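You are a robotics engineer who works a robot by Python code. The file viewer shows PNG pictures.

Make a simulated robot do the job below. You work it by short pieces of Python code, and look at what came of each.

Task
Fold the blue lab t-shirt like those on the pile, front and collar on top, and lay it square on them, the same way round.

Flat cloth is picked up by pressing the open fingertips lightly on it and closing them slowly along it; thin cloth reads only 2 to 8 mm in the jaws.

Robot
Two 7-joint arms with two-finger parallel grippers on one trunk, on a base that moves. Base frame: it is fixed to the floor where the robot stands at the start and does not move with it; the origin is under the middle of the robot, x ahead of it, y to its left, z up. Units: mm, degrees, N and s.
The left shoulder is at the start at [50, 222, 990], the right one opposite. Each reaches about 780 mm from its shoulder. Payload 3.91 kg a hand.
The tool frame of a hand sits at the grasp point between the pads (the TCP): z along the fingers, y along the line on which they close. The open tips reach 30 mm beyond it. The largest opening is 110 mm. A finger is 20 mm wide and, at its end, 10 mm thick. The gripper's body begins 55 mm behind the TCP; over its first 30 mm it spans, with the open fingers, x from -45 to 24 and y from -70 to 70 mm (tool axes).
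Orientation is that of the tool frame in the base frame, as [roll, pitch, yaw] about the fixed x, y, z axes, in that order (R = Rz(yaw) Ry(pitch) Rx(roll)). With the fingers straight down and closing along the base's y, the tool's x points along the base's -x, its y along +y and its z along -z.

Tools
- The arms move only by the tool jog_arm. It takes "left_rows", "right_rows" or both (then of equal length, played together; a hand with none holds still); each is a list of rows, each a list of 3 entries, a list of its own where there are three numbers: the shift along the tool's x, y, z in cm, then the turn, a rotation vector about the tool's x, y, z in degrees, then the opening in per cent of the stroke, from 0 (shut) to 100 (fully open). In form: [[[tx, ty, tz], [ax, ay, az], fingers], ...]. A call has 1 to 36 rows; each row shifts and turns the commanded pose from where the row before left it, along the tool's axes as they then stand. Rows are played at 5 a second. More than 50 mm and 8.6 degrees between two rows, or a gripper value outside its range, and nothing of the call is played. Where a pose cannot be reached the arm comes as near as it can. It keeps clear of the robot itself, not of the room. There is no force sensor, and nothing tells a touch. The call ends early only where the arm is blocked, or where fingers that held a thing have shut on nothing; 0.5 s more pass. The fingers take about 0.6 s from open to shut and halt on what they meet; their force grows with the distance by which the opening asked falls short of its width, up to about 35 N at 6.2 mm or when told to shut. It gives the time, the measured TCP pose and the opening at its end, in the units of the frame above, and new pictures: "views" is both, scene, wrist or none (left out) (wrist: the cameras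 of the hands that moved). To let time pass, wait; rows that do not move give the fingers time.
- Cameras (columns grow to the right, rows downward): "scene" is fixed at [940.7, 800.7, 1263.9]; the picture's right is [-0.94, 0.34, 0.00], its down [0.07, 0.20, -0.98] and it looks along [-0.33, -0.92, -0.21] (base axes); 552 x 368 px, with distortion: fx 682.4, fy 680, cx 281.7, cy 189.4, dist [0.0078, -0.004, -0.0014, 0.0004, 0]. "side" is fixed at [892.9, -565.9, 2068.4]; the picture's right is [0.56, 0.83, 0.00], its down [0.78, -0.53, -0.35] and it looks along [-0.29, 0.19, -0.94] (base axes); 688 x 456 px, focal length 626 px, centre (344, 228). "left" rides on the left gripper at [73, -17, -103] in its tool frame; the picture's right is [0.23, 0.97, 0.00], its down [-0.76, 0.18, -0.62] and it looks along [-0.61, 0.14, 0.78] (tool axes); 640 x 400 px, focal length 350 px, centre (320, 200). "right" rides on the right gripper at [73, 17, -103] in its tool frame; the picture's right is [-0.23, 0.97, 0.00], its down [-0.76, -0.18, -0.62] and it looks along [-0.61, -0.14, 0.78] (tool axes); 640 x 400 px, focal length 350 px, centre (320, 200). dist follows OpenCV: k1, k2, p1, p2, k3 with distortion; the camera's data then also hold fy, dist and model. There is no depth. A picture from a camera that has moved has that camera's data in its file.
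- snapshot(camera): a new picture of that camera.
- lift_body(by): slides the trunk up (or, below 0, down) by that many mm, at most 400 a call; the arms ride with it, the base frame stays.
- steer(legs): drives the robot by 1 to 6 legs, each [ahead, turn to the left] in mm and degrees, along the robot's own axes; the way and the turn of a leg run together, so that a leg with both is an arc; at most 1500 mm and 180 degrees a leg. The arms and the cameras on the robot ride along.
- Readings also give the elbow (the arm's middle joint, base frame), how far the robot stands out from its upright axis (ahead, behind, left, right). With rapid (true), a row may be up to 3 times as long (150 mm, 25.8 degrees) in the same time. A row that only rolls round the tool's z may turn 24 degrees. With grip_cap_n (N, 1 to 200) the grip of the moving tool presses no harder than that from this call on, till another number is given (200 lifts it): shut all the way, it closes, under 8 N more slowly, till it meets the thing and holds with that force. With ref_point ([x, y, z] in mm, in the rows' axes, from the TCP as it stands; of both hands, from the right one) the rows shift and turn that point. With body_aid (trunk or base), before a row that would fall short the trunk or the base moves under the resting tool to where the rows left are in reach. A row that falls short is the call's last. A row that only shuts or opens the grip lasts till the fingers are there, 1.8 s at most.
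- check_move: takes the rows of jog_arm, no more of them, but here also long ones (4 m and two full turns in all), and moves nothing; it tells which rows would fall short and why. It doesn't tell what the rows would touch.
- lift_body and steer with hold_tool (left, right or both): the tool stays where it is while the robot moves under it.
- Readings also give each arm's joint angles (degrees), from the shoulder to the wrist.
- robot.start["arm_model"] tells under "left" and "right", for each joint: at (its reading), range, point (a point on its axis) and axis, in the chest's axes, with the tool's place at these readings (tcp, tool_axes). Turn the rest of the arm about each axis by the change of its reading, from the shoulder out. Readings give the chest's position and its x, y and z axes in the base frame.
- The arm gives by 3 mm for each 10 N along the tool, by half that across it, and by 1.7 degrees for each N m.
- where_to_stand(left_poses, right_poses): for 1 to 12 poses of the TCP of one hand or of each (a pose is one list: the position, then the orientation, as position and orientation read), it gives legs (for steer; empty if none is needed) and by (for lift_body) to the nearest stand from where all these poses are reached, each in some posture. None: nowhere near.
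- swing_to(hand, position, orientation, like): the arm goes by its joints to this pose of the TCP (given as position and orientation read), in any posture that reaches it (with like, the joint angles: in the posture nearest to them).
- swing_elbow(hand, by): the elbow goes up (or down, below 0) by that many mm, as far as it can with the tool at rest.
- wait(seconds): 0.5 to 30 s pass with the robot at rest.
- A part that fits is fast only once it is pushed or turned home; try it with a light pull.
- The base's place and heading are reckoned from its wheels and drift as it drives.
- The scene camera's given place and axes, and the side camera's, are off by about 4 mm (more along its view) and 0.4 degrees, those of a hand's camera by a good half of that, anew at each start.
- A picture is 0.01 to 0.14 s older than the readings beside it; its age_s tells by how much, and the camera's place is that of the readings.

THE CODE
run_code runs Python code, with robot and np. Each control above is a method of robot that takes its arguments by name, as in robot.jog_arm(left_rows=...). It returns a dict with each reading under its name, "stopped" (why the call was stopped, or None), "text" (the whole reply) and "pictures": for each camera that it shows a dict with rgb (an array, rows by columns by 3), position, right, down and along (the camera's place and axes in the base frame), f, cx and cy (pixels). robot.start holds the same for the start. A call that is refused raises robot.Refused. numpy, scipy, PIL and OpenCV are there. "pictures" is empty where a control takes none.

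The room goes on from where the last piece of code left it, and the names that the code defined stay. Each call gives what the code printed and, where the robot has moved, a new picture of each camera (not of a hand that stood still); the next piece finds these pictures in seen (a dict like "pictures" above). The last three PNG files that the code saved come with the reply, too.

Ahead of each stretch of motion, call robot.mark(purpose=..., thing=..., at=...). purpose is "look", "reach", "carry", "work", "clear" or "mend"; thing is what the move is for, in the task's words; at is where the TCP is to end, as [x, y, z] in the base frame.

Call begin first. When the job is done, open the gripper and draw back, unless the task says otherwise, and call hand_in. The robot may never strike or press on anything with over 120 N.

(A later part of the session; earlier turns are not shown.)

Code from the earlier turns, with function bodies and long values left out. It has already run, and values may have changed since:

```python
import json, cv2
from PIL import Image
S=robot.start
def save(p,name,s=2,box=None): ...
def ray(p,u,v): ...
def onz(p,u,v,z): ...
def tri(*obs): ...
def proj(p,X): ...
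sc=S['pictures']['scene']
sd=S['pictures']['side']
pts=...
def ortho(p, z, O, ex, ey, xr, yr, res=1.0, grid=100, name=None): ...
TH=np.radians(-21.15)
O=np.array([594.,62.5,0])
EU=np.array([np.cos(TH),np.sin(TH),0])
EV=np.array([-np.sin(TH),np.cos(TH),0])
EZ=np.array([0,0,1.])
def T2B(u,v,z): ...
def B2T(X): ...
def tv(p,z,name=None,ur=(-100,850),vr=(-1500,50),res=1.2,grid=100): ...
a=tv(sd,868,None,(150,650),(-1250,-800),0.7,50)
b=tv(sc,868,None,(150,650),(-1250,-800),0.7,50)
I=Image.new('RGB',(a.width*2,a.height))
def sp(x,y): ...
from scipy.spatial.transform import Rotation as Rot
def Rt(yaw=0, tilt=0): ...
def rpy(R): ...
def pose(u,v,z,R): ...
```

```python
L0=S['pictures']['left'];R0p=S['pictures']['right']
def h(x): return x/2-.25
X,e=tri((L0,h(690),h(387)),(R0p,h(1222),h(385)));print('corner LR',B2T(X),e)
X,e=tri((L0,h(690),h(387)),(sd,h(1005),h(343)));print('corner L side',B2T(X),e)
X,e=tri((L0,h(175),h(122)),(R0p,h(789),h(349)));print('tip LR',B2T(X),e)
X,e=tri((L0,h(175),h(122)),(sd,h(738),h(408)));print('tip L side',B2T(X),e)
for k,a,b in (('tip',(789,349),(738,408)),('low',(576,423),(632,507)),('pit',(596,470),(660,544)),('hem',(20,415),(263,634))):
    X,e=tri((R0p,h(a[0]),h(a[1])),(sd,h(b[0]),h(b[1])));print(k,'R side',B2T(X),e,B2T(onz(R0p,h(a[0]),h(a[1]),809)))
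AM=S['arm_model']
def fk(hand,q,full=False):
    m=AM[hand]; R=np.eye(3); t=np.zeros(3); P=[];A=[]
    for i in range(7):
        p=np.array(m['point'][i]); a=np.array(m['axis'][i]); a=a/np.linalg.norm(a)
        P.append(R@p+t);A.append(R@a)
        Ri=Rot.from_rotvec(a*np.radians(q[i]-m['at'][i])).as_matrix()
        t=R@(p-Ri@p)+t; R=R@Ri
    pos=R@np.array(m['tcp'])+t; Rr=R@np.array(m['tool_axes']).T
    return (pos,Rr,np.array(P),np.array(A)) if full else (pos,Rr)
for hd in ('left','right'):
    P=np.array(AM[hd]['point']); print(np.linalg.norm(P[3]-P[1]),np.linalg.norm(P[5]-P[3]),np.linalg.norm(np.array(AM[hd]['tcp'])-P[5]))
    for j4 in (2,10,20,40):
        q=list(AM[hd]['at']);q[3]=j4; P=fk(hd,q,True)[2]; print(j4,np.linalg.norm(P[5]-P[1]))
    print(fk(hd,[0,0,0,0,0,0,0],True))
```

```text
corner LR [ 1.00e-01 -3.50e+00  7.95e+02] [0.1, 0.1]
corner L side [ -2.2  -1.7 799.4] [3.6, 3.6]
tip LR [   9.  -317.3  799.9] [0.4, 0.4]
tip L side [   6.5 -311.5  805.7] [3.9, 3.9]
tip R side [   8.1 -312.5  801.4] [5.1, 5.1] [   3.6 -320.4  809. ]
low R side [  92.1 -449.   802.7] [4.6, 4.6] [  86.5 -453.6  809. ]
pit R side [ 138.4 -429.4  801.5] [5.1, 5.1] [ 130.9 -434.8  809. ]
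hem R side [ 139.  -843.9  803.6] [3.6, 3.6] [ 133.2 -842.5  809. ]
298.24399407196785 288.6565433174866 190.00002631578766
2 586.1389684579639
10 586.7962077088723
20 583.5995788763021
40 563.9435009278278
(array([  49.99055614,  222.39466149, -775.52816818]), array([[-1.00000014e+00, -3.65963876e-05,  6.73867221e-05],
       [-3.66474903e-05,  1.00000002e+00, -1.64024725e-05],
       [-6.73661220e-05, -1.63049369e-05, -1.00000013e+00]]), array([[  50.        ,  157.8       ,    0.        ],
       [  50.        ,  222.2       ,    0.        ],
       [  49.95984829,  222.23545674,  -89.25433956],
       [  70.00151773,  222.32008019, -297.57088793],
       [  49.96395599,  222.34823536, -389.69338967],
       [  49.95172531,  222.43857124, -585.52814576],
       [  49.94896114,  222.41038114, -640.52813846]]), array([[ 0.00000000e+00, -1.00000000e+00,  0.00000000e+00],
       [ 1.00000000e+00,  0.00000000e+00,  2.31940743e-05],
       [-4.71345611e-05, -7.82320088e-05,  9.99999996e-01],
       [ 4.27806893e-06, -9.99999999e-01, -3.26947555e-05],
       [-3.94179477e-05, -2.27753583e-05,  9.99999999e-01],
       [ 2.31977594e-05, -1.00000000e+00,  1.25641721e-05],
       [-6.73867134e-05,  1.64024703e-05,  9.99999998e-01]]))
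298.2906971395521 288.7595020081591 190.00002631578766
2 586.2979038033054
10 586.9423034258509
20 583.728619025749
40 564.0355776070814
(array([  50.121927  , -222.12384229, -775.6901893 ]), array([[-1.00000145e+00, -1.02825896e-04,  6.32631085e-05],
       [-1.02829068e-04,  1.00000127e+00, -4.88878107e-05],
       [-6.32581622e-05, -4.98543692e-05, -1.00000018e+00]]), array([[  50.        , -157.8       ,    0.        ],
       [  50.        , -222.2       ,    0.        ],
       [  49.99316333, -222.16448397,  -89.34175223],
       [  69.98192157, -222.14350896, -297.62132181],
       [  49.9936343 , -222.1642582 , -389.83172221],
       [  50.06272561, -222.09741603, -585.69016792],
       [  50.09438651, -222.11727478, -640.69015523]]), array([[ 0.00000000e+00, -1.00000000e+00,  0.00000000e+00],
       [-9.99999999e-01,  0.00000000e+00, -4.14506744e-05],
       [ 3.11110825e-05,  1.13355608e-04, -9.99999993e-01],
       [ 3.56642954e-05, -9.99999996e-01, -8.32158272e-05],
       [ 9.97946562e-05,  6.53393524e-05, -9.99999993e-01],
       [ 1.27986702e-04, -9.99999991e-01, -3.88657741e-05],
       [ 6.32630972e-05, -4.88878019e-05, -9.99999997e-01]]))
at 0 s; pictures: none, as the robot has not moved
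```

```python
def ik(hand,p,R,q0,it=60,center=0.0):
    rg=np.array(AM[hand]['range']); q=np.array(q0,float); mid=rg.mean(1); hw=(rg[:,1]-rg[:,0])/2
    for k in range(it):
        pos,Rr,P,A=fk(hand,q,True)
        e=np.r_[p-pos,200*Rot.from_matrix(R@Rr.T).as_rotvec()]
        J=np.vstack([np.cross(A,pos-P).T,200*A.T])
        Ji=J.T@np.linalg.inv(J@J.T+100*np.eye(6))
        dq=np.degrees(Ji@e)
        if center and k<it-10:
            g=-((q-mid)/hw)**5*center; dq+=(np.eye(7)-np.linalg.pinv(J)@J)@g
        m=np.abs(dq).max()
        if m>15: dq*=15/m
        q=np.clip(q+dq,rg[:,0],rg[:,1])
        if not center and np.linalg.norm(e)<0.3: break
    pos,Rr,P,A=fk(hand,q,True)
    err=np.linalg.norm(np.r_[p-pos,200*Rot.from_matrix(R@Rr.T).as_rotvec()])
    return q,err,min((q-rg[:,0]).min(),(rg[:,1]-q).min()),P
def Rl(yaw,tilt=0,tdir=0):
    # in table axes: tool down, yawed; then leaned so the fingers point toward direction tdir (deg, table frame)
    ax=np.array([np.sin(np.radians(tdir)),-np.cos(np.radians(tdir)),0])
    return Rot.from_rotvec(ax*np.radians(tilt)).as_matrix()@Rot.from_euler('z',yaw,degrees=True).as_matrix()@np.diag([-1.,1,-1])
print(Rl(0,30)[:,2])
def study(hand,base,path,q0=None):
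    bu,bv,hd,cz=base; Rb=Rot.from_euler('z',hd,degrees=True).as_matrix()
    q=np.array(AM[hand]['at'] if q0 is None else q0)
    for tip,R in path:
        tcp=np.array(tip)-30*R[:,2]
        q,err,mg,P=ik(hand,Rb.T@(tcp-np.array([bu,bv,cz])),Rb.T@R,q,50,10)
        print(hand,tip,'err',round(err,1),'margin',round(mg),q.round(),'elbow',(Rb@P[3]+[bu,bv,cz]).round())
    return q
for yl,yr in ((-90,90),(90,-90)):
  print(yl,yr)
  for hand,v,y in (('left',-197,yl),('right',-820,yr)):
    study(hand,(-170,-620,0,1190),[((252,v,1000),Rl(y/2)),((252,v,800),Rl(y)),((170,v,1050),Rl(y)),((80,v,1320),Rl(y)),((430,v,1040),Rl(y,15)),((250,v,950),Rl(y,20)),((120,v,810),Rl(y,40))])
```

```text
[ 0.5        0.        -0.8660254]
-90 90
left (252, -197, 1000) err 0.0 margin 21 [ 97.  75. -93.  95.  92. -94. -25.] elbow [ -24. -116. 1201.]
left (252, -197, 800) err 0.0 margin 47 [ 61.  68. -84.  86.  80. -68. -71.] elbow [  -6. -129. 1129.]
left (170, -197, 1050) err 0.0 margin 10 [  83.   88.  -67.  112.   96. -105.  -66.] elbow [ -91. -101. 1194.]
left (80, -197, 1320) err 103.3 margin 0 [ 170.   65. -128.   87.  123. -115.  -66.] elbow [ -84. -134. 1324.]
left (430, -197, 1040) err 0.0 margin 33 [ 97.  49. -90.  56.  89. -82. -84.] elbow [  87. -185. 1216.]
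left (250, -197, 950) err 0.0 margin 31 [ 74.  89. -81. 113.  79. -66. -64.] elbow [ -96. -101. 1187.]
left (120, -197, 810) err 0.0 margin 19 [  44.  102. -107.  125.  -29.  -25.   23.] elbow [-154. -103. 1217.]
right (252, -820, 1000) err 0.0 margin 1 [ -55.  138.   51.  109.  -69.   70. -171.] elbow [   77. -1030.  1312.]
right (252, -820, 800) err 172.9 margin 0 [ -66.  146.   38.  101.  -83.   41. -172.] elbow [ 118. -998. 1279.]
right (170, -820, 1050) err 103.3 margin 0 [ -66.  123.   82.  126.  -74.   92. -172.] elbow [   45. -1081.  1260.]
right (80, -820, 1320) err 88.0 margin 0 [ -50.  138.  118.   99.  -38.  115. -172.] elbow [   54. -1027.  1347.]
right (430, -820, 1040) err 222.8 margin 0 [ -66.  147.   73.   72.  -80.   74. -172.] elbow [ 120. -989. 1290.]
right (250, -820, 950) err 45.3 margin 0 [ -42.  147.   24.  127. -101.   35. -172.] elbow [  65. -998. 1365.]
right (120, -820, 810) err 225.6 margin 0 [ -66.  147.   11.  144. -164.   96. -104.] elbow [  118. -1001.  1275.]
90 -90
left (252, -197, 1000) err 0.0 margin 22 [ 98.  75. -94.  95.  92. -93.  65.] elbow [ -24. -116. 1202.]
left (252, -197, 800) err 0.0 margin 47 [ 61.  68. -84.  86.  80. -68. 109.] elbow [  -7. -129. 1129.]
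left (170, -197, 1050) err 0.0 margin 10 [  83.   88.  -67.  112.   96. -105.  114.] elbow [ -91. -101. 1194.]
left (80, -197, 1320) err 103.2 margin 0 [ 170.   66. -128.   87.  123. -115.  115.] elbow [ -84. -134. 1323.]
left (430, -197, 1040) err 0.0 margin 33 [ 97.  49. -90.  56.  89. -82.  97.] elbow [  87. -185. 1216.]
left (250, -197, 950) err 0.0 margin 31 [ 74.  89. -81. 113.  79. -66. 116.] elbow [ -96. -101. 1187.]
left (120, -197, 810) err 12.2 margin 0 [ 104.  120. -147.  125.   21.  -23.  135.] elbow [-252. -135. 1141.]
right (252, -820, 1000) err 0.0 margin 6 [-50. 141.  44. 109. -65.  65. -83.] elbow [   74. -1018.  1332.]
right (252, -820, 800) err 82.9 margin 0 [-66. 147.  31. 101. -81.  38. -29.] elbow [ 120. -996. 1278.]
right (170, -820, 1050) err 0.0 margin 13 [-35. 134.  44. 126. -61.  70. -30.] elbow [   16. -1048.  1358.]
right (80, -820, 1320) err 0.0 margin 6 [ -3. 140.  54. 101. -27. 109. -39.] elbow [  -95. -1021.  1428.]
right (430, -820, 1040) err 34.0 margin 0 [-66. 147.  60.  72. -74.  68. -52.] elbow [ 120. -990. 1287.]
right (250, -820, 950) err 0.0 margin 9 [ -51.  138.   37.  127. -104.   50.   -6.] elbow [   69. -1033.  1321.]
right (120, -820, 810) err 225.2 margin 0 [ -66.  147.   11.  144. -164.   96.   76.] elbow [  118. -1001.  1275.]
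at 0 s; pictures: none, as the robot has not moved
```

```python
base=(-220,-600,0,1190)
P1=lambda v:[((252,v,950),Rl(-90)),((252,v,800),Rl(-90)),((200,v,1050),Rl(-90,25)),((110,v,1330),Rl(-90,45)),((300,v,1150),Rl(-90,45)),((470,v,1030),Rl(-90,45)),((270,v,950),Rl(-90,45)),((120,v,810),Rl(-90,45))]
ql=study('left',base,P1(-197),[60,68,-84,86,80,-68,-70])
qr=study('right',base,P1(-820),[60,68,-84,86,-100,68,-70])
print('mid')
base=(-220,-600,15,1090)
study('left',base,[((145,-490,800),Rl(0)),((145,-490,1150),Rl(0,20))],[60,68,-84,86,80,-68,-70])
study('right',base,[((365,-490,800),Rl(0,15)),((365,-490,1150),Rl(0,20))],[60,68,-84,86,-100,68,-70])
print('pile')
base=(-160,-1000,0,1190)
study('left',base,[((600,-905,1200),Rl(-90,50)),((240,-905,870),Rl(-90,50))],[60,68,-84,86,80,-68,-70])
study('right',base,[((600,-1130,1200),Rl(-90,50)),((240,-1130,870),Rl(-90,50))],[60,68,-84,86,-100,68,-70])
```

```text
left (252, -197, 950) err 0.0 margin 26 [ 83.  65. -84.  85.  87. -89. -70.] elbow [ -25. -117. 1174.]
left (252, -197, 800) err 0.0 margin 43 [ 62.  58. -80.  75.  79. -72. -73.] elbow [ -15. -136. 1110.]
left (200, -197, 1050) err 0.0 margin 26 [ 74.  90. -62. 118.  84. -79. -62.] elbow [-151.  -80. 1194.]
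left (110, -197, 1330) err 0.0 margin 1 [ 127.   82.  -57.  110.   98. -114.  -61.] elbow [-130.  -85. 1233.]
left (300, -197, 1150) err 0.0 margin 37 [ 94.  80. -72. 107.  77. -71. -62.] elbow [-102.  -88. 1201.]
left (470, -197, 1030) err 0.0 margin 62 [ 79.  51. -72.  64.  69. -52. -75.] elbow [  30. -158. 1159.]
left (270, -197, 950) err 0.0 margin 29 [ 55.  87. -71. 115.  50. -39. -43.] elbow [-140.  -81. 1177.]
left (120, -197, 810) err 0.0 margin 22 [ 26.  94. -86. 122. -29. -31.  25.] elbow [-170.  -80. 1193.]
right (252, -820, 950) err 0.0 margin 29 [ 91.  47. -95.  96. -90.  86. -41.] elbow [   49. -1024.  1191.]
right (252, -820, 800) err 0.0 margin 43 [  71.   42.  -95.   86. -103.   72.  -43.] elbow [   52. -1006.  1113.]
right (200, -820, 1050) err 0.0 margin 14 [ 101.   63.  -89.  130. -102.   85.  -22.] elbow [  -19. -1078.  1220.]
right (110, -820, 1330) err 0.0 margin 9 [145.  58. -76. 122. -73. 106. -23.] elbow [  -76. -1065.  1336.]
right (300, -820, 1150) err 0.0 margin 26 [ 110.   57.  -90.  118. -112.   78.  -27.] elbow [   -3. -1062.  1251.]
right (470, -820, 1030) err 0.0 margin 43 [  92.   37.  -94.   77. -121.   55.  -39.] elbow [  79. -987. 1197.]
right (270, -820, 950) err 0.0 margin 15 [  73.   61.  -89.  127. -149.   69.  -12.] elbow [  -17. -1074.  1143.]
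right (120, -820, 810) err 140.3 margin 0 [  45.   65. -105.  140. -164.   76.   10.] elbow [  -71. -1083.  1085.]
mid
left (145, -490, 800) err 0.0 margin 30 [ 82.  18. -95. 102.  81. -85.  70.] elbow [  28. -228. 1050.]
left (145, -490, 1150) err 0.0 margin 20 [131.  20. -84.  97. 113. -95.  66.] elbow [ -44. -236. 1280.]
right (365, -490, 800) err 0.0 margin 30 [  85.    7.  -98.   59. -104.   74. -110.] elbow [ 177. -742. 1063.]
right (365, -490, 1150) err 0.0 margin 15 [ 121.   -5.  -96.   30.  -82.  100. -131.] elbow [ 118. -691. 1241.]
pile
left (600, -905, 1200) err 0.0 margin 24 [101.   1. -71.  29.  55. -64. -60.] elbow [ 181. -792. 1253.]
left (240, -905, 870) err 0.0 margin 14 [ 43.  37. -88. 130.  -5. -93.  -2.] elbow [  62. -616. 1008.]
right (600, -1130, 1200) err 0.0 margin 31 [ 105.    8.  -90.   36. -108.   60.  -58.] elbow [  177. -1245.  1270.]
right (240, -1130, 870) err 20.0 margin 0 [  94.   24. -141.  133. -164.   85.   45.] elbow [  167. -1333.  1193.]
at 0 s; pictures: none, as the robot has not moved
```

```python
robot.mark(purpose='reach',thing='blue lab t-shirt',at=T2B(252,-197,830).round().tolist())
r=robot.lift_body(by=200); print(r['text'])
r=robot.steer(legs=[[0,-61.6],[417,0],[0,40.4]]); print(r['text']); last=r
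```

```text
time_s: 3.0
left_position: [402.9, -18.7, 1254.5]
left_orientation: [-180.0, 0.0, -180.0]
left_gripper_width: 110.0
left_joint angles: [132.7, 5.8, -100.5, 72.2, 132.0, -98.2, 65.5]
left_elbow: [272.0, 233.0, 1390.0]
right_position: [280.0, -290.3, 1284.8]
right_orientation: [180.0, 0.1, 179.9]
right_gripper_width: 110.0
right_joint angles: [8.8, 134.9, 24.9, 109.3, -35.4, 100.3, -148.4]
right_elbow: [35.0, -427.0, 1407.0]
trunk travel left (down, up): [-432.0, 50.0]
robot x, y, heading: [0.0, 3.3, -0.0]
stands out: [450.0, 290.0, 300.0, 500.0]
chest position: [0.1, 0.0, 1190.7]
chest axes: [[1.0, 0.0, 0.0], [0.0, 1.0, 0.0], [0.0, 0.0, 1.0]]
time_s: 10.3
left_position: [548.3, -537.7, 1254.6]
left_orientation: [-180.0, 0.0, 157.7]
left_gripper_width: 110.0
left_joint angles: [132.6, 5.8, -100.5, 72.1, 131.9, -98.3, 65.4]
left_elbow: [523.0, -255.0, 1390.0]
right_position: [331.1, -742.5, 1286.0]
right_orientation: [180.0, 0.0, 157.6]
right_gripper_width: 110.0
right_joint angles: [8.7, 135.0, 25.0, 109.0, -35.4, 100.5, -148.5]
right_elbow: [53.0, -775.0, 1407.0]
trunk travel left (down, up): [-433.0, 50.0]
robot x, y, heading: [181.3, -367.3, -22.1]
stands out: [450.0, 290.0, 300.0, 500.0]
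chest position: [182.5, -367.1, 1190.8]
chest axes: [[0.9249, -0.3803, 0.0001], [0.3803, 0.9249, 0.0002], [-0.0002, -0.0001, 1.0]]
at 10 s; pictures: scene, right, left, side
```

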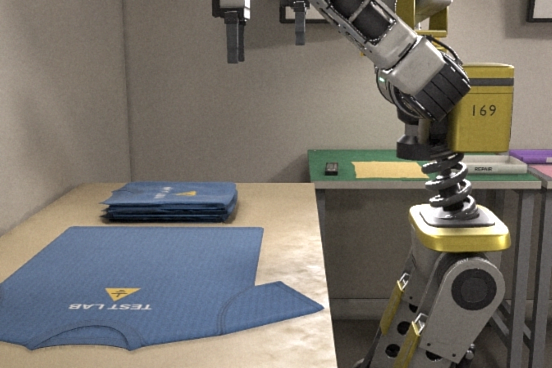

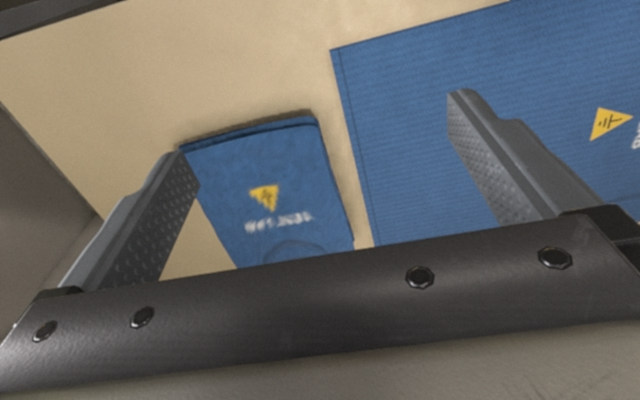

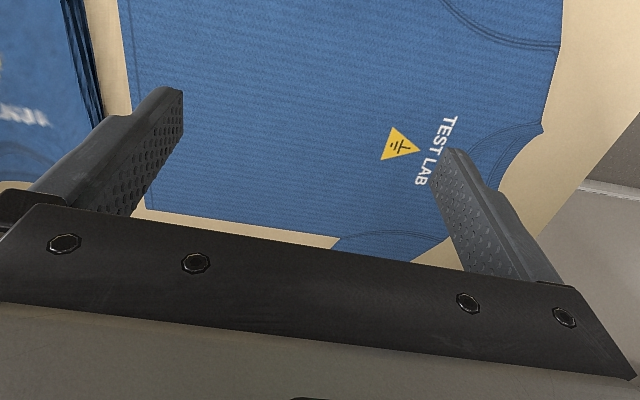

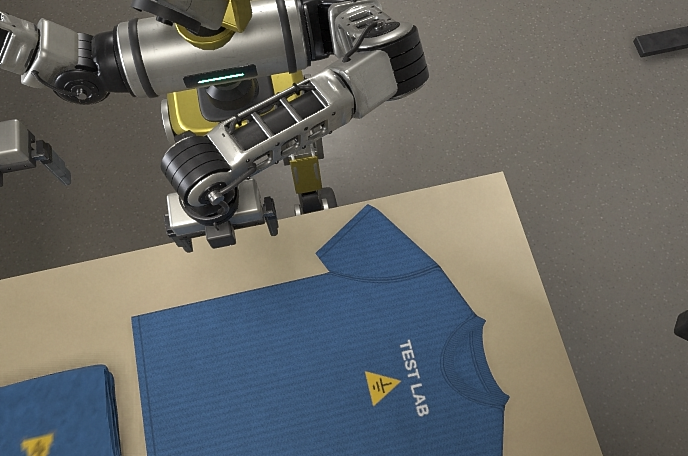

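```python
A1=dict(seen)
print(B2T(np.array(last['chest position'])))
tv(A1['left'],803,'o1.png'); tv(A1['right'],803,'o2.png')
save(A1['right'],'r.png',5,(160,90,380,280))
```

```text
[-228.8 -549.1 1190.8]
at 10 s; pictures: o1.png, o2.png, r.png
```

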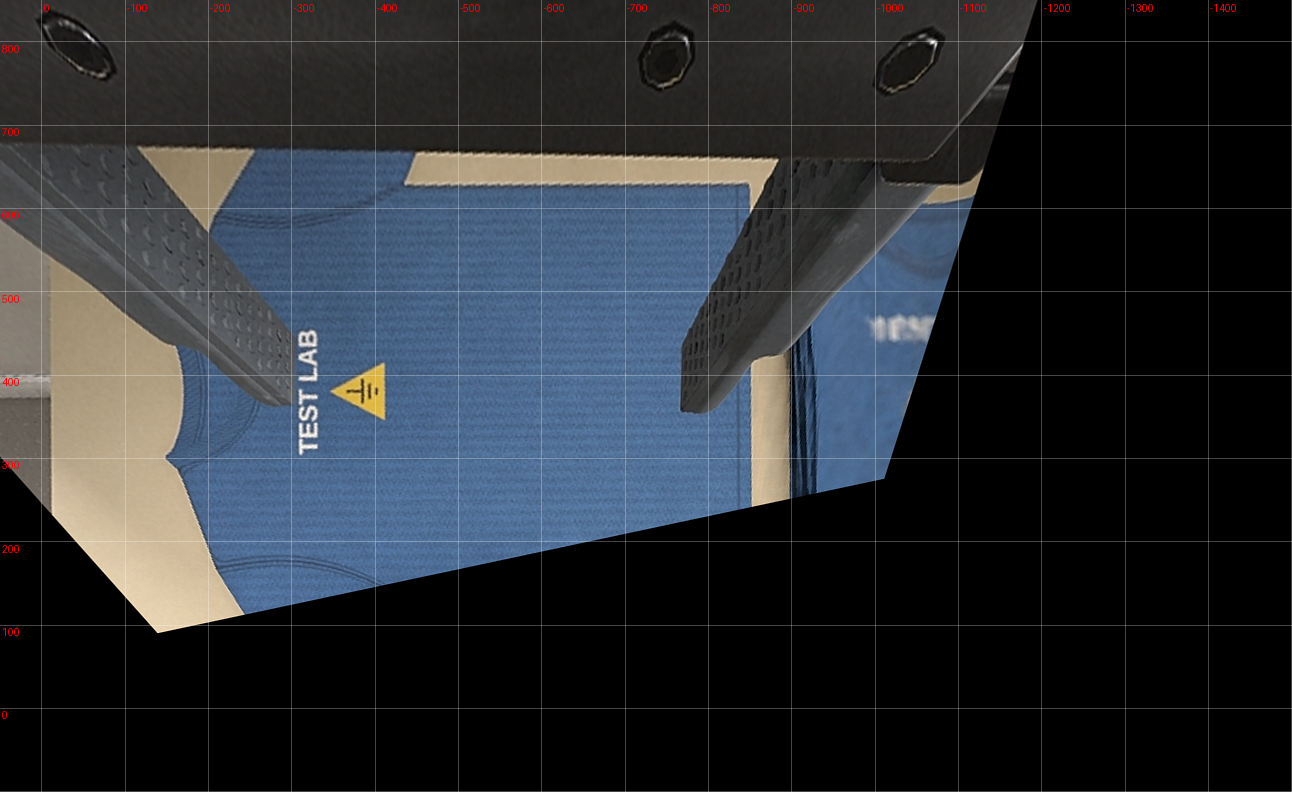

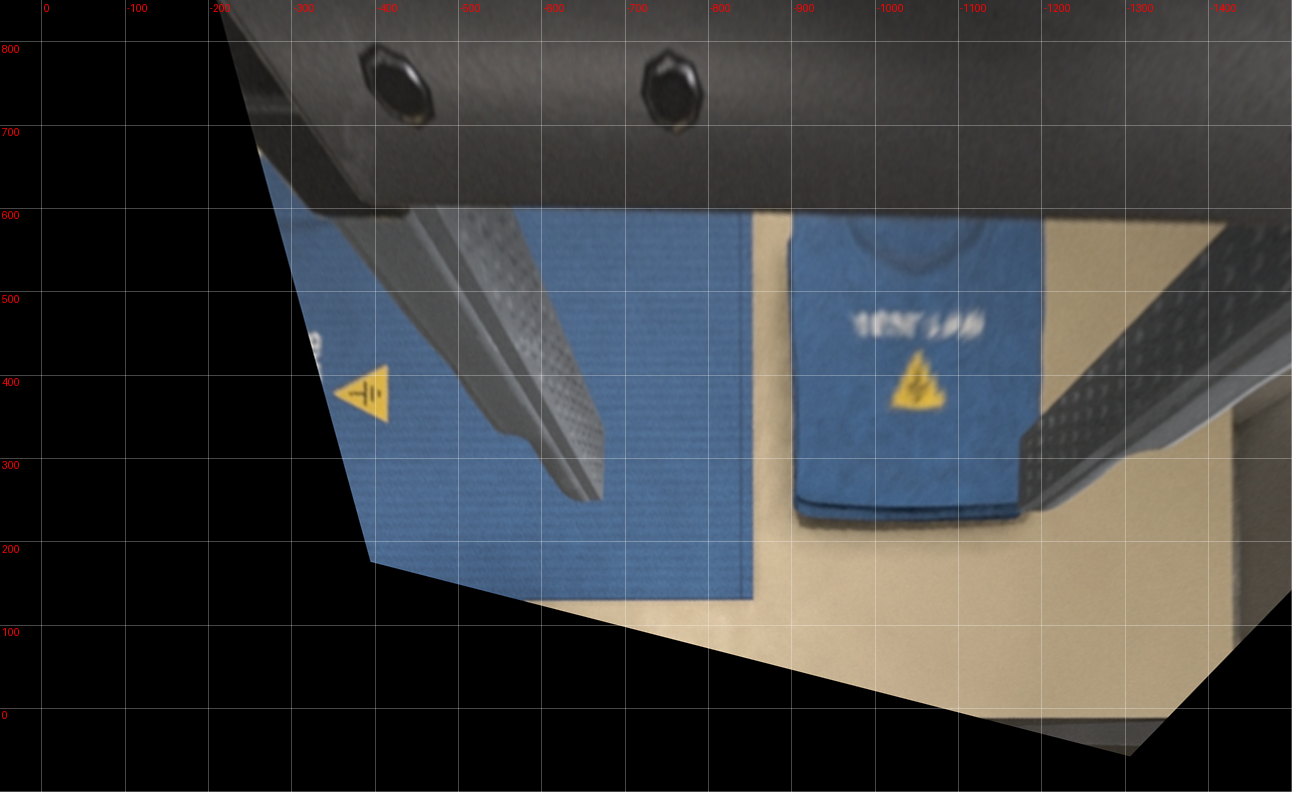

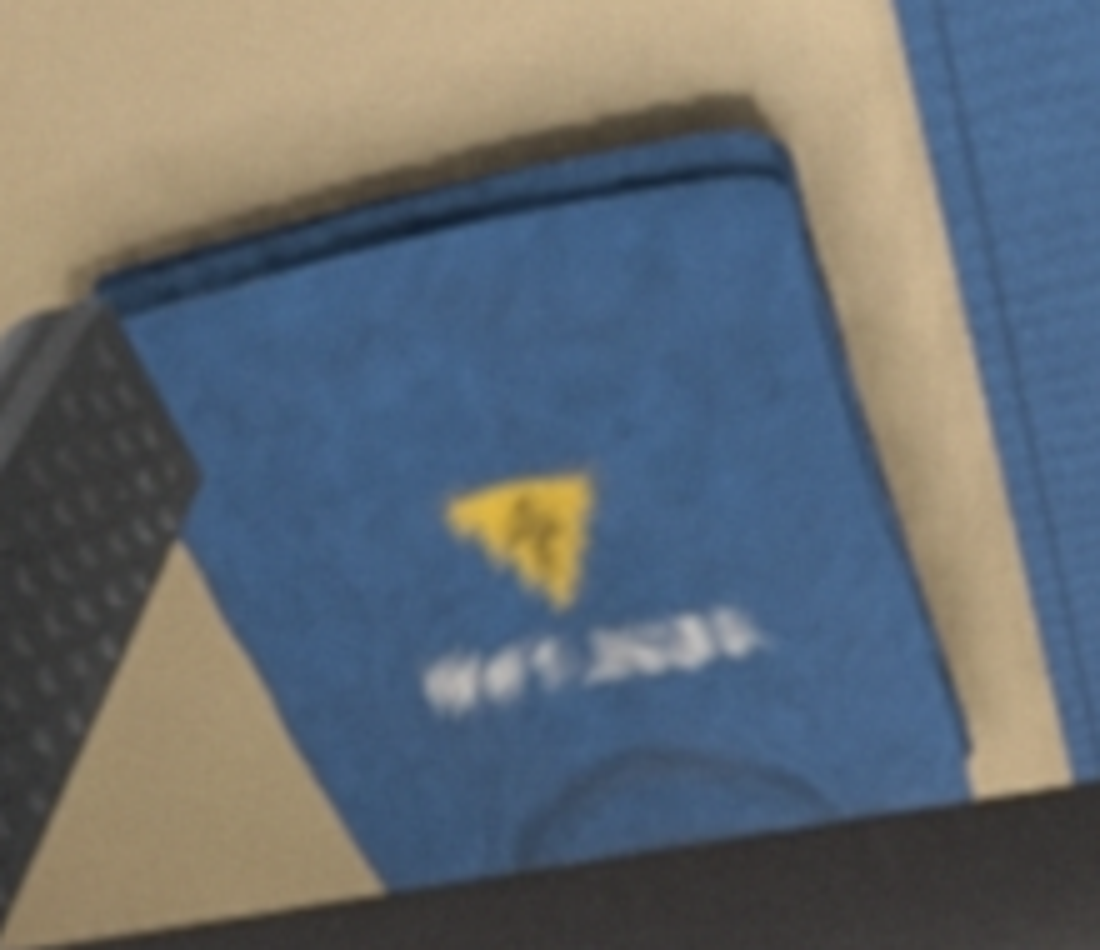

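```python
def side_by(ims,name):
    W=sum(i.width for i in ims); H=max(i.height for i in ims); I=Image.new('RGB',(W,H)); x=0
    for i in ims: I.paste(i,(x,0)); x+=i.width
    I.save(name)
def ycent(p,box):
    x0,y0,x1,y1=box; a=p['rgb'][y0:y1,x0:x1].astype(float); w=np.clip((a[...,0]-a[...,2]+20)/100,0,1)>0.5
    from scipy.ndimage import binary_fill_holes
    w=binary_fill_holes(w); yy,xx=np.nonzero(w); return xx.mean()+x0+.5,yy.mean()+y0+.5
cl=ycent(A1['left'],(375,120,425,165)); cr=ycent(A1['right'],(585,100,638,146)); print(cl,cr)
X,e=tri((A1['left'],*cl),(A1['right'],*cr)); print(B2T(X),e)
cs=ycent(sd,(360,365,403,410)); print(B2T(onz(sd,*cs,803)))
side_by([tv(A1['left'],857,None,(180,640),(-1230,-830),0.6,50),tv(A1['right'],857,None,(180,640),(-1230,-830),0.6,50)],'o1.png')
side_by([tv(A1['left'],803,None,(100,680),(-480,-100),0.6,50),tv(sd,803,None,(100,680),(-480,-100),0.6,50)],'o2.png')
```

```text
(np.float64(397.97709320695105), np.float64(145.7906793048973)) (np.float64(607.623695976155), np.float64(121.72801788375558))
[ 384.7 -384.9  795.1] [0.4, 0.4]
[ 389.6 -379.   803. ]
at 10 s; pictures: o1.png, o2.png
```

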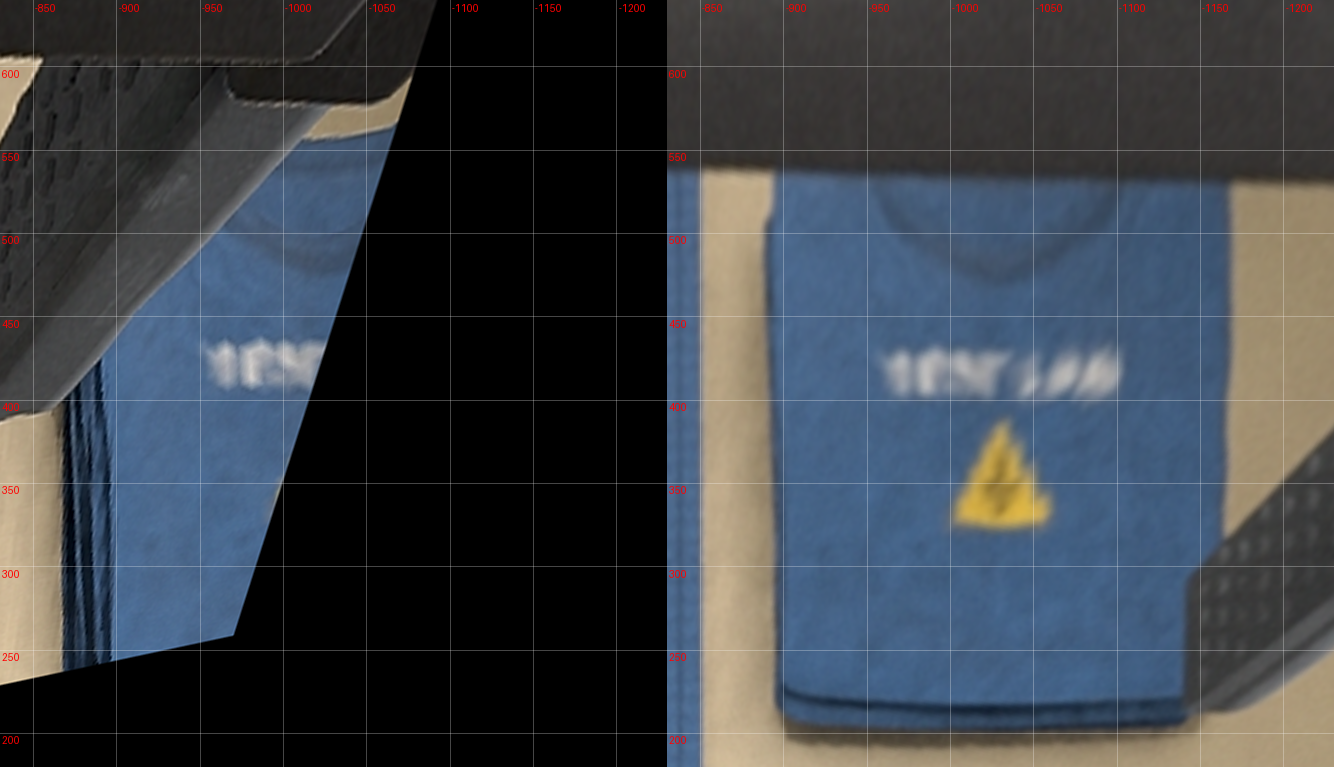

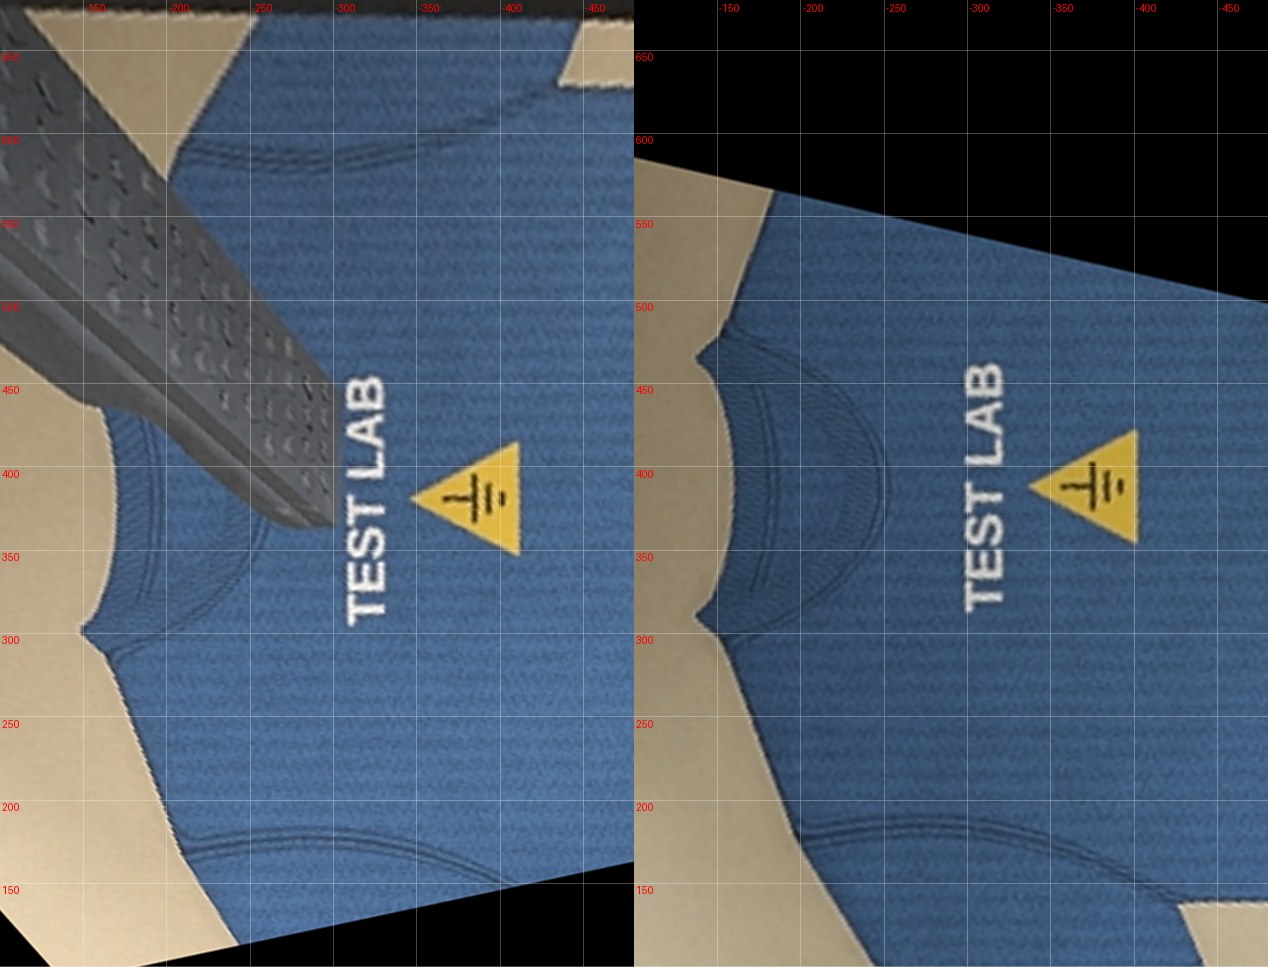

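```python
from scipy.spatial.transform import Slerp
RT=Rot.from_euler('z',TH).as_matrix()
def meas(r,hand):
    R=RT.T@Rot.from_euler('xyz',r[hand+'_orientation'],degrees=True).as_matrix()
    p=RT.T@(np.array(r[hand+'_position'])-O)
    return p+30*R[:,2],R     # fingertip point, table frame
def torows(cur,seq):
    p,R=cur; p=p-30*R[:,2]; rows=[]
    for tip,R2,w in seq:
        p2=np.array(tip,float)-30*R2[:,2]
        rows.append([(R.T@(p2-p)/10).round(4).tolist(),np.degrees(Rot.from_matrix(R.T@R2).as_rotvec()).round(4).tolist(),round(float(np.clip(w/1.1,0,100)),2)])
        p,R=p2,R2
    return rows
def ease(n):
    t=np.arange(1,n+1)/n; return t*t*(3-2*t)*0.6+0.4*t
def seg(a,b,n,w0,w1=None,e=True):
    w1=w0 if w1 is None else w1
    sl=Slerp([0,1],Rot.from_matrix([a[1],b[1]])); ts=ease(n) if e else np.arange(1,n+1)/n
    return [(np.array(a[0],float)*(1-t)+np.array(b[0],float)*t,sl(min(t,1)).as_matrix(),w0+(w1-w0)*t) for t in ts]
def show(r):
    print('t',r['time_s'],'stopped',r['stopped'])
    for hd in ('left','right'):
        p,R=meas(r,hd); print(hd,p.round(1),'z',R[:,2].round(3),'x',R[:,0].round(3),'w',r[hd+'_gripper_width'],r[hd+'_joint angles'],'elbow',B2T(np.array(r[hd+'_elbow'])))
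    print('chest',B2T(np.array(r['chest position'])),round(r['robot x, y, heading'][2]-np.degrees(TH),1))
cur={hd:meas(last,hd) for hd in ('left','right')}
def stage1(v,y):
    W=[((243,v,900),Rl(y)),((243,v,800),Rl(y)),((200,v,1050),Rl(y,25)),((120,v,1330),Rl(y,50)),((470,v,1030),Rl(y,45)),((270,v,950),Rl(y,45)),((130,v,810),Rl(y,45))]
    return [(a,b,55) for a,b in W]
print(robot.check_move(left_rows=torows(cur['left'],stage1(-207,-90)))['text'])
print(robot.check_move(right_rows=torows(cur['right'],stage1(-832,-90)))['text'])
print(robot.check_move(right_rows=torows(cur['right'],stage1(-832,90)))['text'])
show(last)
```

```text
every row is in reach
right hand would fall short: row 2, 5, 7 (row 2: joint 1, 2 at its end (1 is at the shoulder); short by 62.0 mm and 0.0 degrees; another posture of the arm reaches the last pose; with body_aid the robot looks for a place from which the rows are in reach)
right hand would fall short: row 1, 2, 3, 4, 5, 6, 7 (row 1: joint 1, 7 at its end (1 is at the shoulder); short by 215.0 mm and 48.0 degrees; another posture of the arm reaches the last pose; with body_aid the robot looks for a place from which the rows are in reach)
t 10.3 stopped None
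left [ 173.9 -576.3 1224.6] z [-0. -0. -1.] x [-1.    0.02  0.  ] w 110.0 [132.6, 5.8, -100.5, 72.1, 131.9, -98.3, 65.4] elbow [  48.3 -321.7 1390. ]
right [  45.3 -845.6 1256. ] z [ 0.  0. -1.] x [-1.     0.022 -0.   ] w 110.0 [8.7, 135.0, 25.0, 109.0, -35.4, 100.5, -148.5] elbow [-202.4 -976.3 1407. ]
chest [-228.8 -549.1 1190.8] -1.0
at 10 s; pictures: scene, side
```

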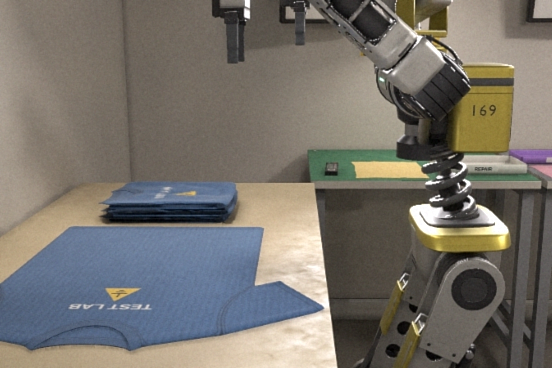

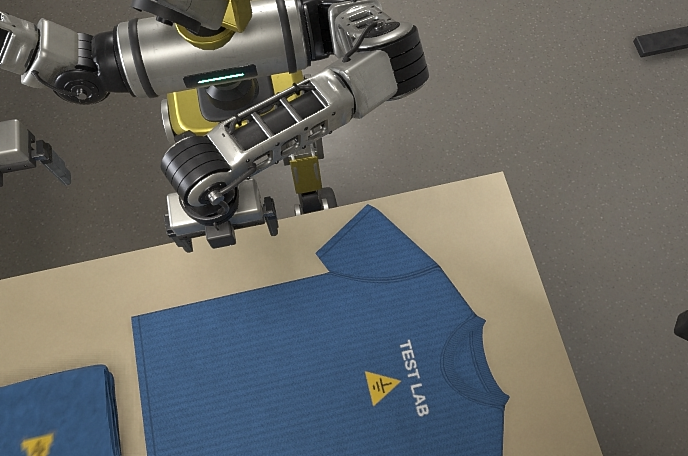

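```python
def toB(tip,R):
    tcp=np.array(tip,float)-30*R[:,2]; return (RT@tcp+O).round(1).tolist(),rpy(RT@R)
def chest(r):
    c=B2T(np.array(r['chest position'])); return (c[0],c[1],r['robot x, y, heading'][2]-np.degrees(TH),c[2])
q=study('right',chest(last),[((243,-832,885),Rl(90))],[83,55,-88,85,87,-89,-55])
pB,oB=toB((243,-832,885),Rl(90))
robot.mark(purpose='reach',thing='blue lab t-shirt (hem)',at=pB)
try:
    last=robot.swing_to(hand='right',position=pB,orientation=oB,like=q.round(1).tolist()); show(last)
except robot.Refused as e: print('refused',e)
```

```text
right (243, -832, 885) err 0.0 margin 33 [ 77.  52. -88.  91.  82. -82. -51.] elbow [   9. -996. 1146.]
t 14.9 stopped None
left [ 174.1 -575.8 1224.5] z [-0. -0. -1.] x [-1.    0.02  0.  ] w 110.0 [132.6, 5.8, -100.5, 72.1, 131.9, -98.3, 65.4] elbow [  48.3 -321.7 1390. ]
right [ 243.5 -831.4  884.8] z [ 0.003 -0.    -1.   ] x [-0.001 -1.    -0.   ] w 110.0 [73.8, 51.1, -83.2, 91.2, 79.6, -84.2, -51.2] elbow [   7.4 -994.8 1137. ]
chest [-228.6 -548.8 1190.8] -0.9
at 15 s; pictures: scene, right, side
```

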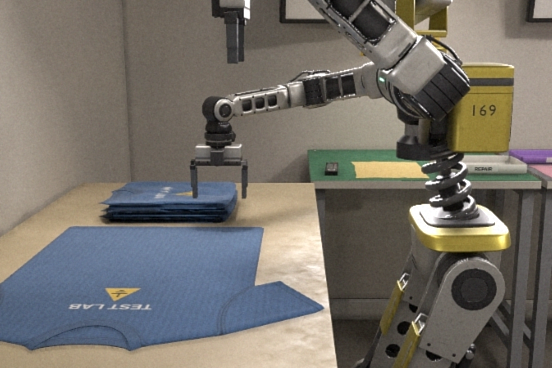

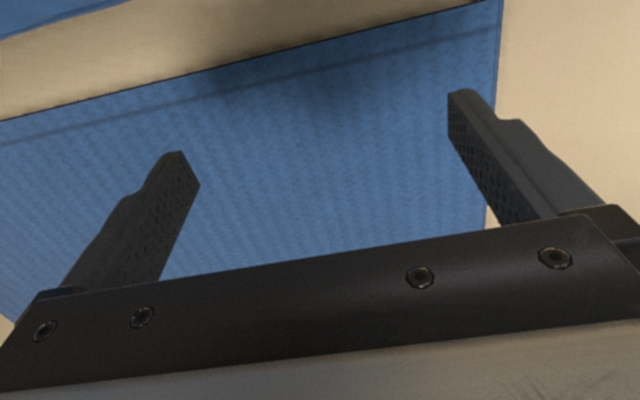

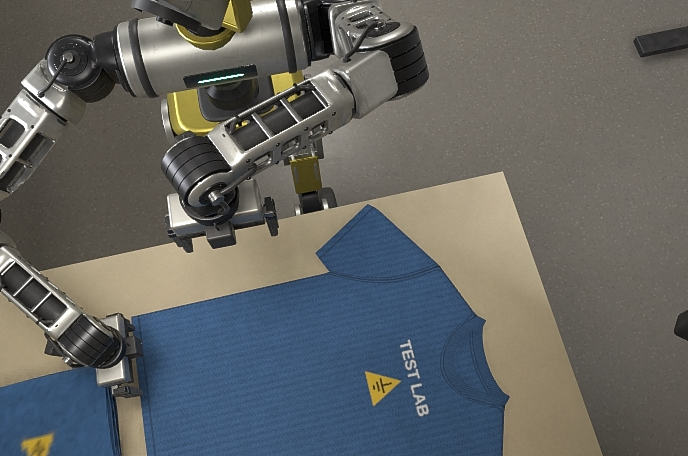

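```python
A2=dict(seen)
cur={hd:meas(last,hd) for hd in ('left','right')}
cur['right']=(np.array([243.,-832,885]),Rl(90))
def go(left=None,right=None,check=False,**kw):
    global last
    a={}
    if left is not None: a['left_rows']=torows(cur['left'],left)
    if right is not None: a['right_rows']=torows(cur['right'],right)
    if check: print(robot.check_move(**a)['text']); return
    last=robot.jog_arm(**a,**kw)
    for hd,s in (('left',left),('right',right)):
        if s is not None: cur[hd]=(np.array(s[-1][0],float),s[-1][1]) if not last['stopped'] else meas(last,hd)
    show(last); return last
s=seg(cur['left'],((243,-210,870),Rl(-90)),16,110,56)
go(left=s,check=True)
robot.mark(purpose='reach',thing='blue lab t-shirt (shoulder)',at=toB(*s[-1][:2])[0])
go(left=s);
```

```text
every row is in reach
t 18.5 stopped None
left [ 243.6 -210.4  869.7] z [ 0.002  0.    -1.   ] x [-0.003  1.    -0.   ] w 56.0 [95.3, 57.8, -116.9, 89.2, 93.4, -67.5, -58.7] elbow [   4.4  -88.9 1198. ]
right [ 243.3 -831.8  884.7] z [ 0.003  0.    -1.   ] x [ 0.001 -1.     0.   ] w 110.0 [75.0, 51.3, -85.0, 91.2, 80.3, -83.3, -51.1] elbow [   7.8 -995.8 1141. ]
chest [-228.6 -549.  1191.3] -0.9
at 19 s; pictures: scene, left, side
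```

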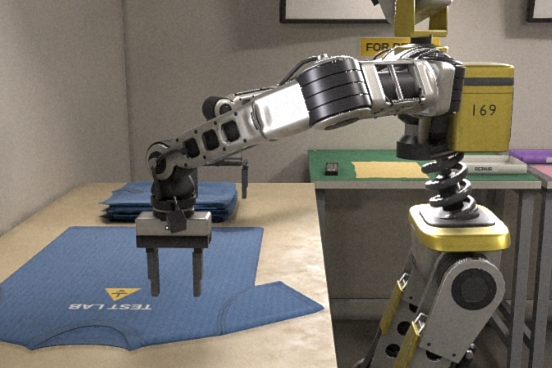

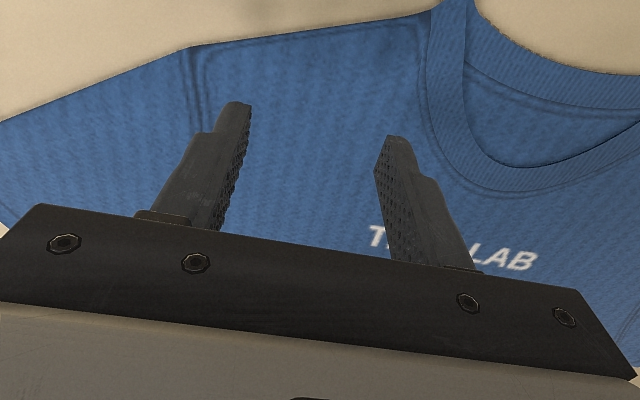

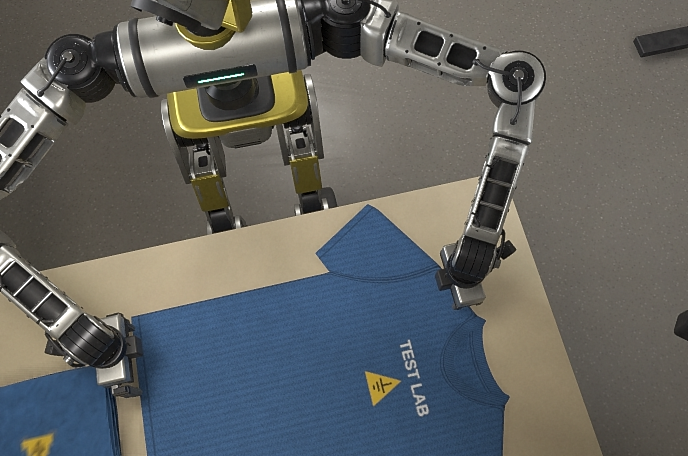

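```python
A3=dict(seen)
def ncc_z(pa,pb,ur,vr,zs,blur=1.0):
    out=[]
    for z in zs:
        a=np.array(ortho(pa,z,O,EU,EV,ur,vr,0.5,0)).astype(np.float32).mean(2); b=np.array(ortho(pb,z,O,EU,EV,ur,vr,0.5,0)).astype(np.float32).mean(2)
        sh,resp=cv2.phaseCorrelate(a,b,cv2.createHanningWindow(a.shape[::-1],cv2.CV_32F)); out.append((z,round(sh[0]*.5,1),round(sh[1]*.5,1),round(resp,2)))
    return out
print(B2T(tri((A3['left'],190,46),(A1['left'],559.5,47))[0]),tri((A3['left'],190,46),(A1['left'],559.5,47))[1])
print(B2T(tri((A3['left'],432,10),(A1['left'],535,136))[0]))
for z in (795,800,805):
    print(z,'shoulder',B2T(onz(A3['left'],190,46,z)),B2T(onz(A1['left'],559.5,47,z)),'hem',B2T(onz(A2['right'],0,121,z)),B2T(onz(A2['right'],480,3,z)),'side',B2T(onz(A2['right'],501,20,z)),B2T(onz(A2['right'],486,220,z)),'A1',B2T(onz(A1['right'],330.5,49,z)))
side_by([tv(A3['left'],800,None,(100,480),(-400,-100),0.5,50),tv(A1['left'],800,None,(100,480),(-400,-100),0.5,50)],'o1.png')
side_by([tv(A2['right'],800,None,(100,480),(-950,-650),0.5,50),tv(A1['right'],800,None,(100,480),(-950,-650),0.5,50)],'o2.png')
go(left=stage1(-207,-90),right=stage1(-832,90),check=True)
```

```text
[ 169.6 -206.3  800.6] [0.6, 0.6]
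[ 300.2 -159.9  804.4]
795 shoulder [ 167.5 -208.   795. ] [ 170.8 -202.7  795. ] hem [ 466.9 -849.7  795. ] [ 147.3 -849.7  795. ] side [ 135.1 -838.   795. ] [ 133.9 -679.3  795. ] A1 [ 133.1 -850.6  795. ]
800 shoulder [ 168.9 -206.3  800. ] [ 170.2 -206.1  800. ] hem [ 461.4 -850.9  800. ] [ 149.  -850.9  800. ] side [ 137.1 -839.5  800. ] [ 136.  -684.3  800. ] A1 [ 131.8 -850.4  800. ]
805 shoulder [ 170.3 -204.6  805. ] [ 169.5 -209.6  805. ] hem [ 456.  -852.2  805. ] [ 150.8 -852.2  805. ] side [ 139.1 -841.   805. ] [ 138.  -689.4  805. ] A1 [ 130.4 -850.2  805. ]
every row is in reach
at 19 s; pictures: scene, side, o1.png, o2.png
```

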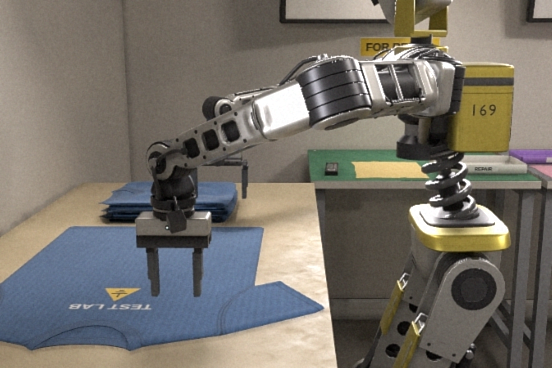

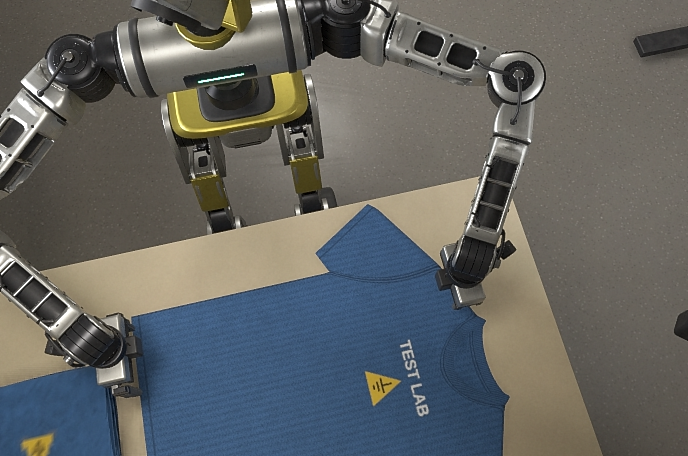

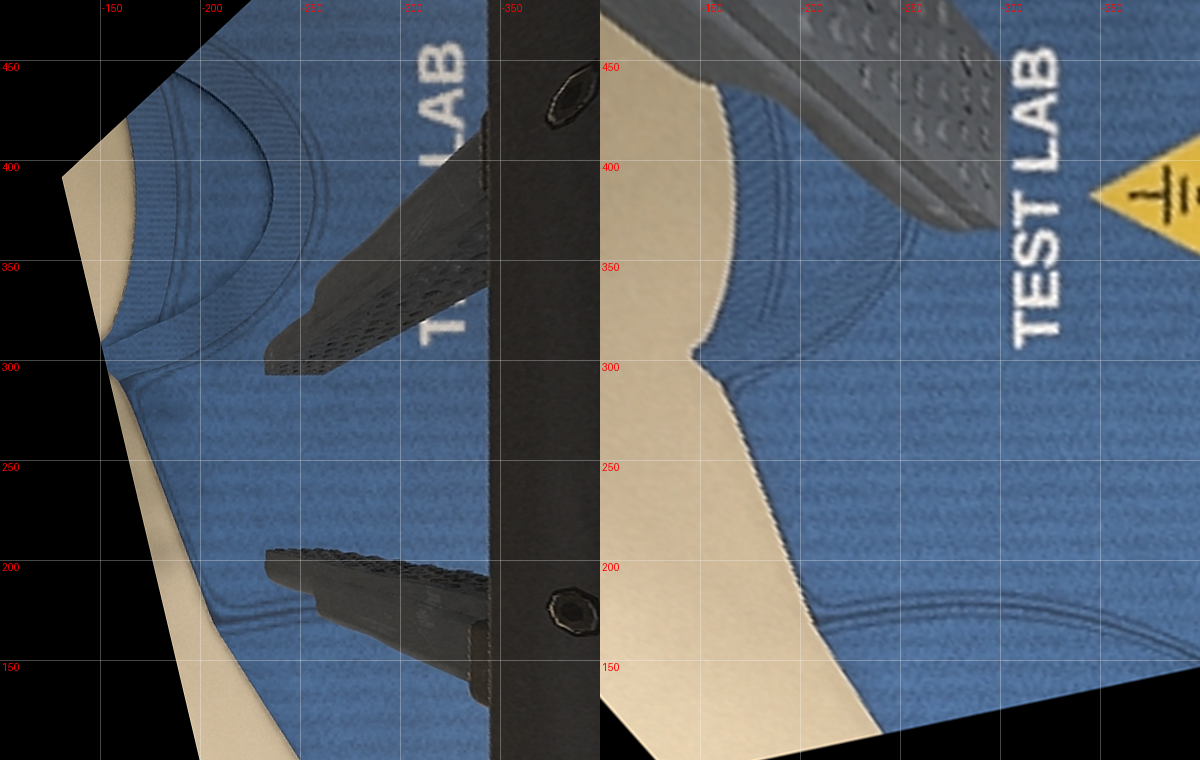

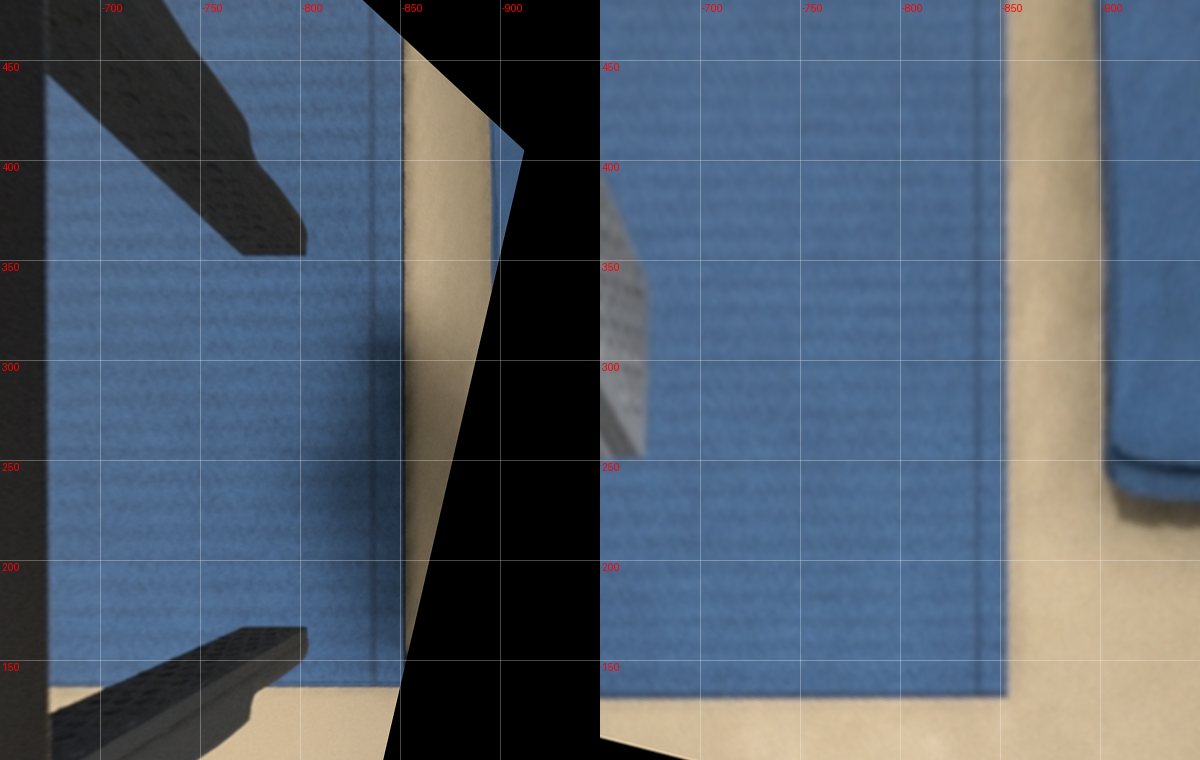

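```python
UG=244;VL=-203;VR=-833
sl=seg(cur['left'],((UG,VL,808),Rl(-90)),6,56)+seg(((UG,VL,808),Rl(-90)),((UG,VL,798),Rl(-90)),3,56,e=False)
sr=seg(cur['right'],((UG,VR,808),Rl(90)),6,110,56)+seg(((UG,VR,808),Rl(90)),((UG,VR,798),Rl(90)),3,56,e=False)
robot.mark(purpose='reach',thing='blue lab t-shirt (shoulder and hem)',at=toB(*sl[-1][:2])[0])
go(left=sl,right=sr);
```

```text
t 20.7 stopped None
left [ 244.9 -203.   802.9] z [ 0.005 -0.002 -1.   ] x [-0.004  1.    -0.002] w 56.0 [86.9, 53.8, -119.1, 81.7, 92.9, -58.3, -61.0] elbow [  20.3 -102.1 1172. ]
right [ 244.4 -832.6  802.4] z [ 0.002 -0.002 -1.   ] x [-0.001 -1.     0.002] w 56.0 [66.4, 47.1, -87.0, 83.1, 75.4, -74.0, -53.4] elbow [  12.4 -980.  1106. ]
chest [-230.3 -548.9 1191.9] -0.9
at 21 s; pictures: scene, right, left, side
```

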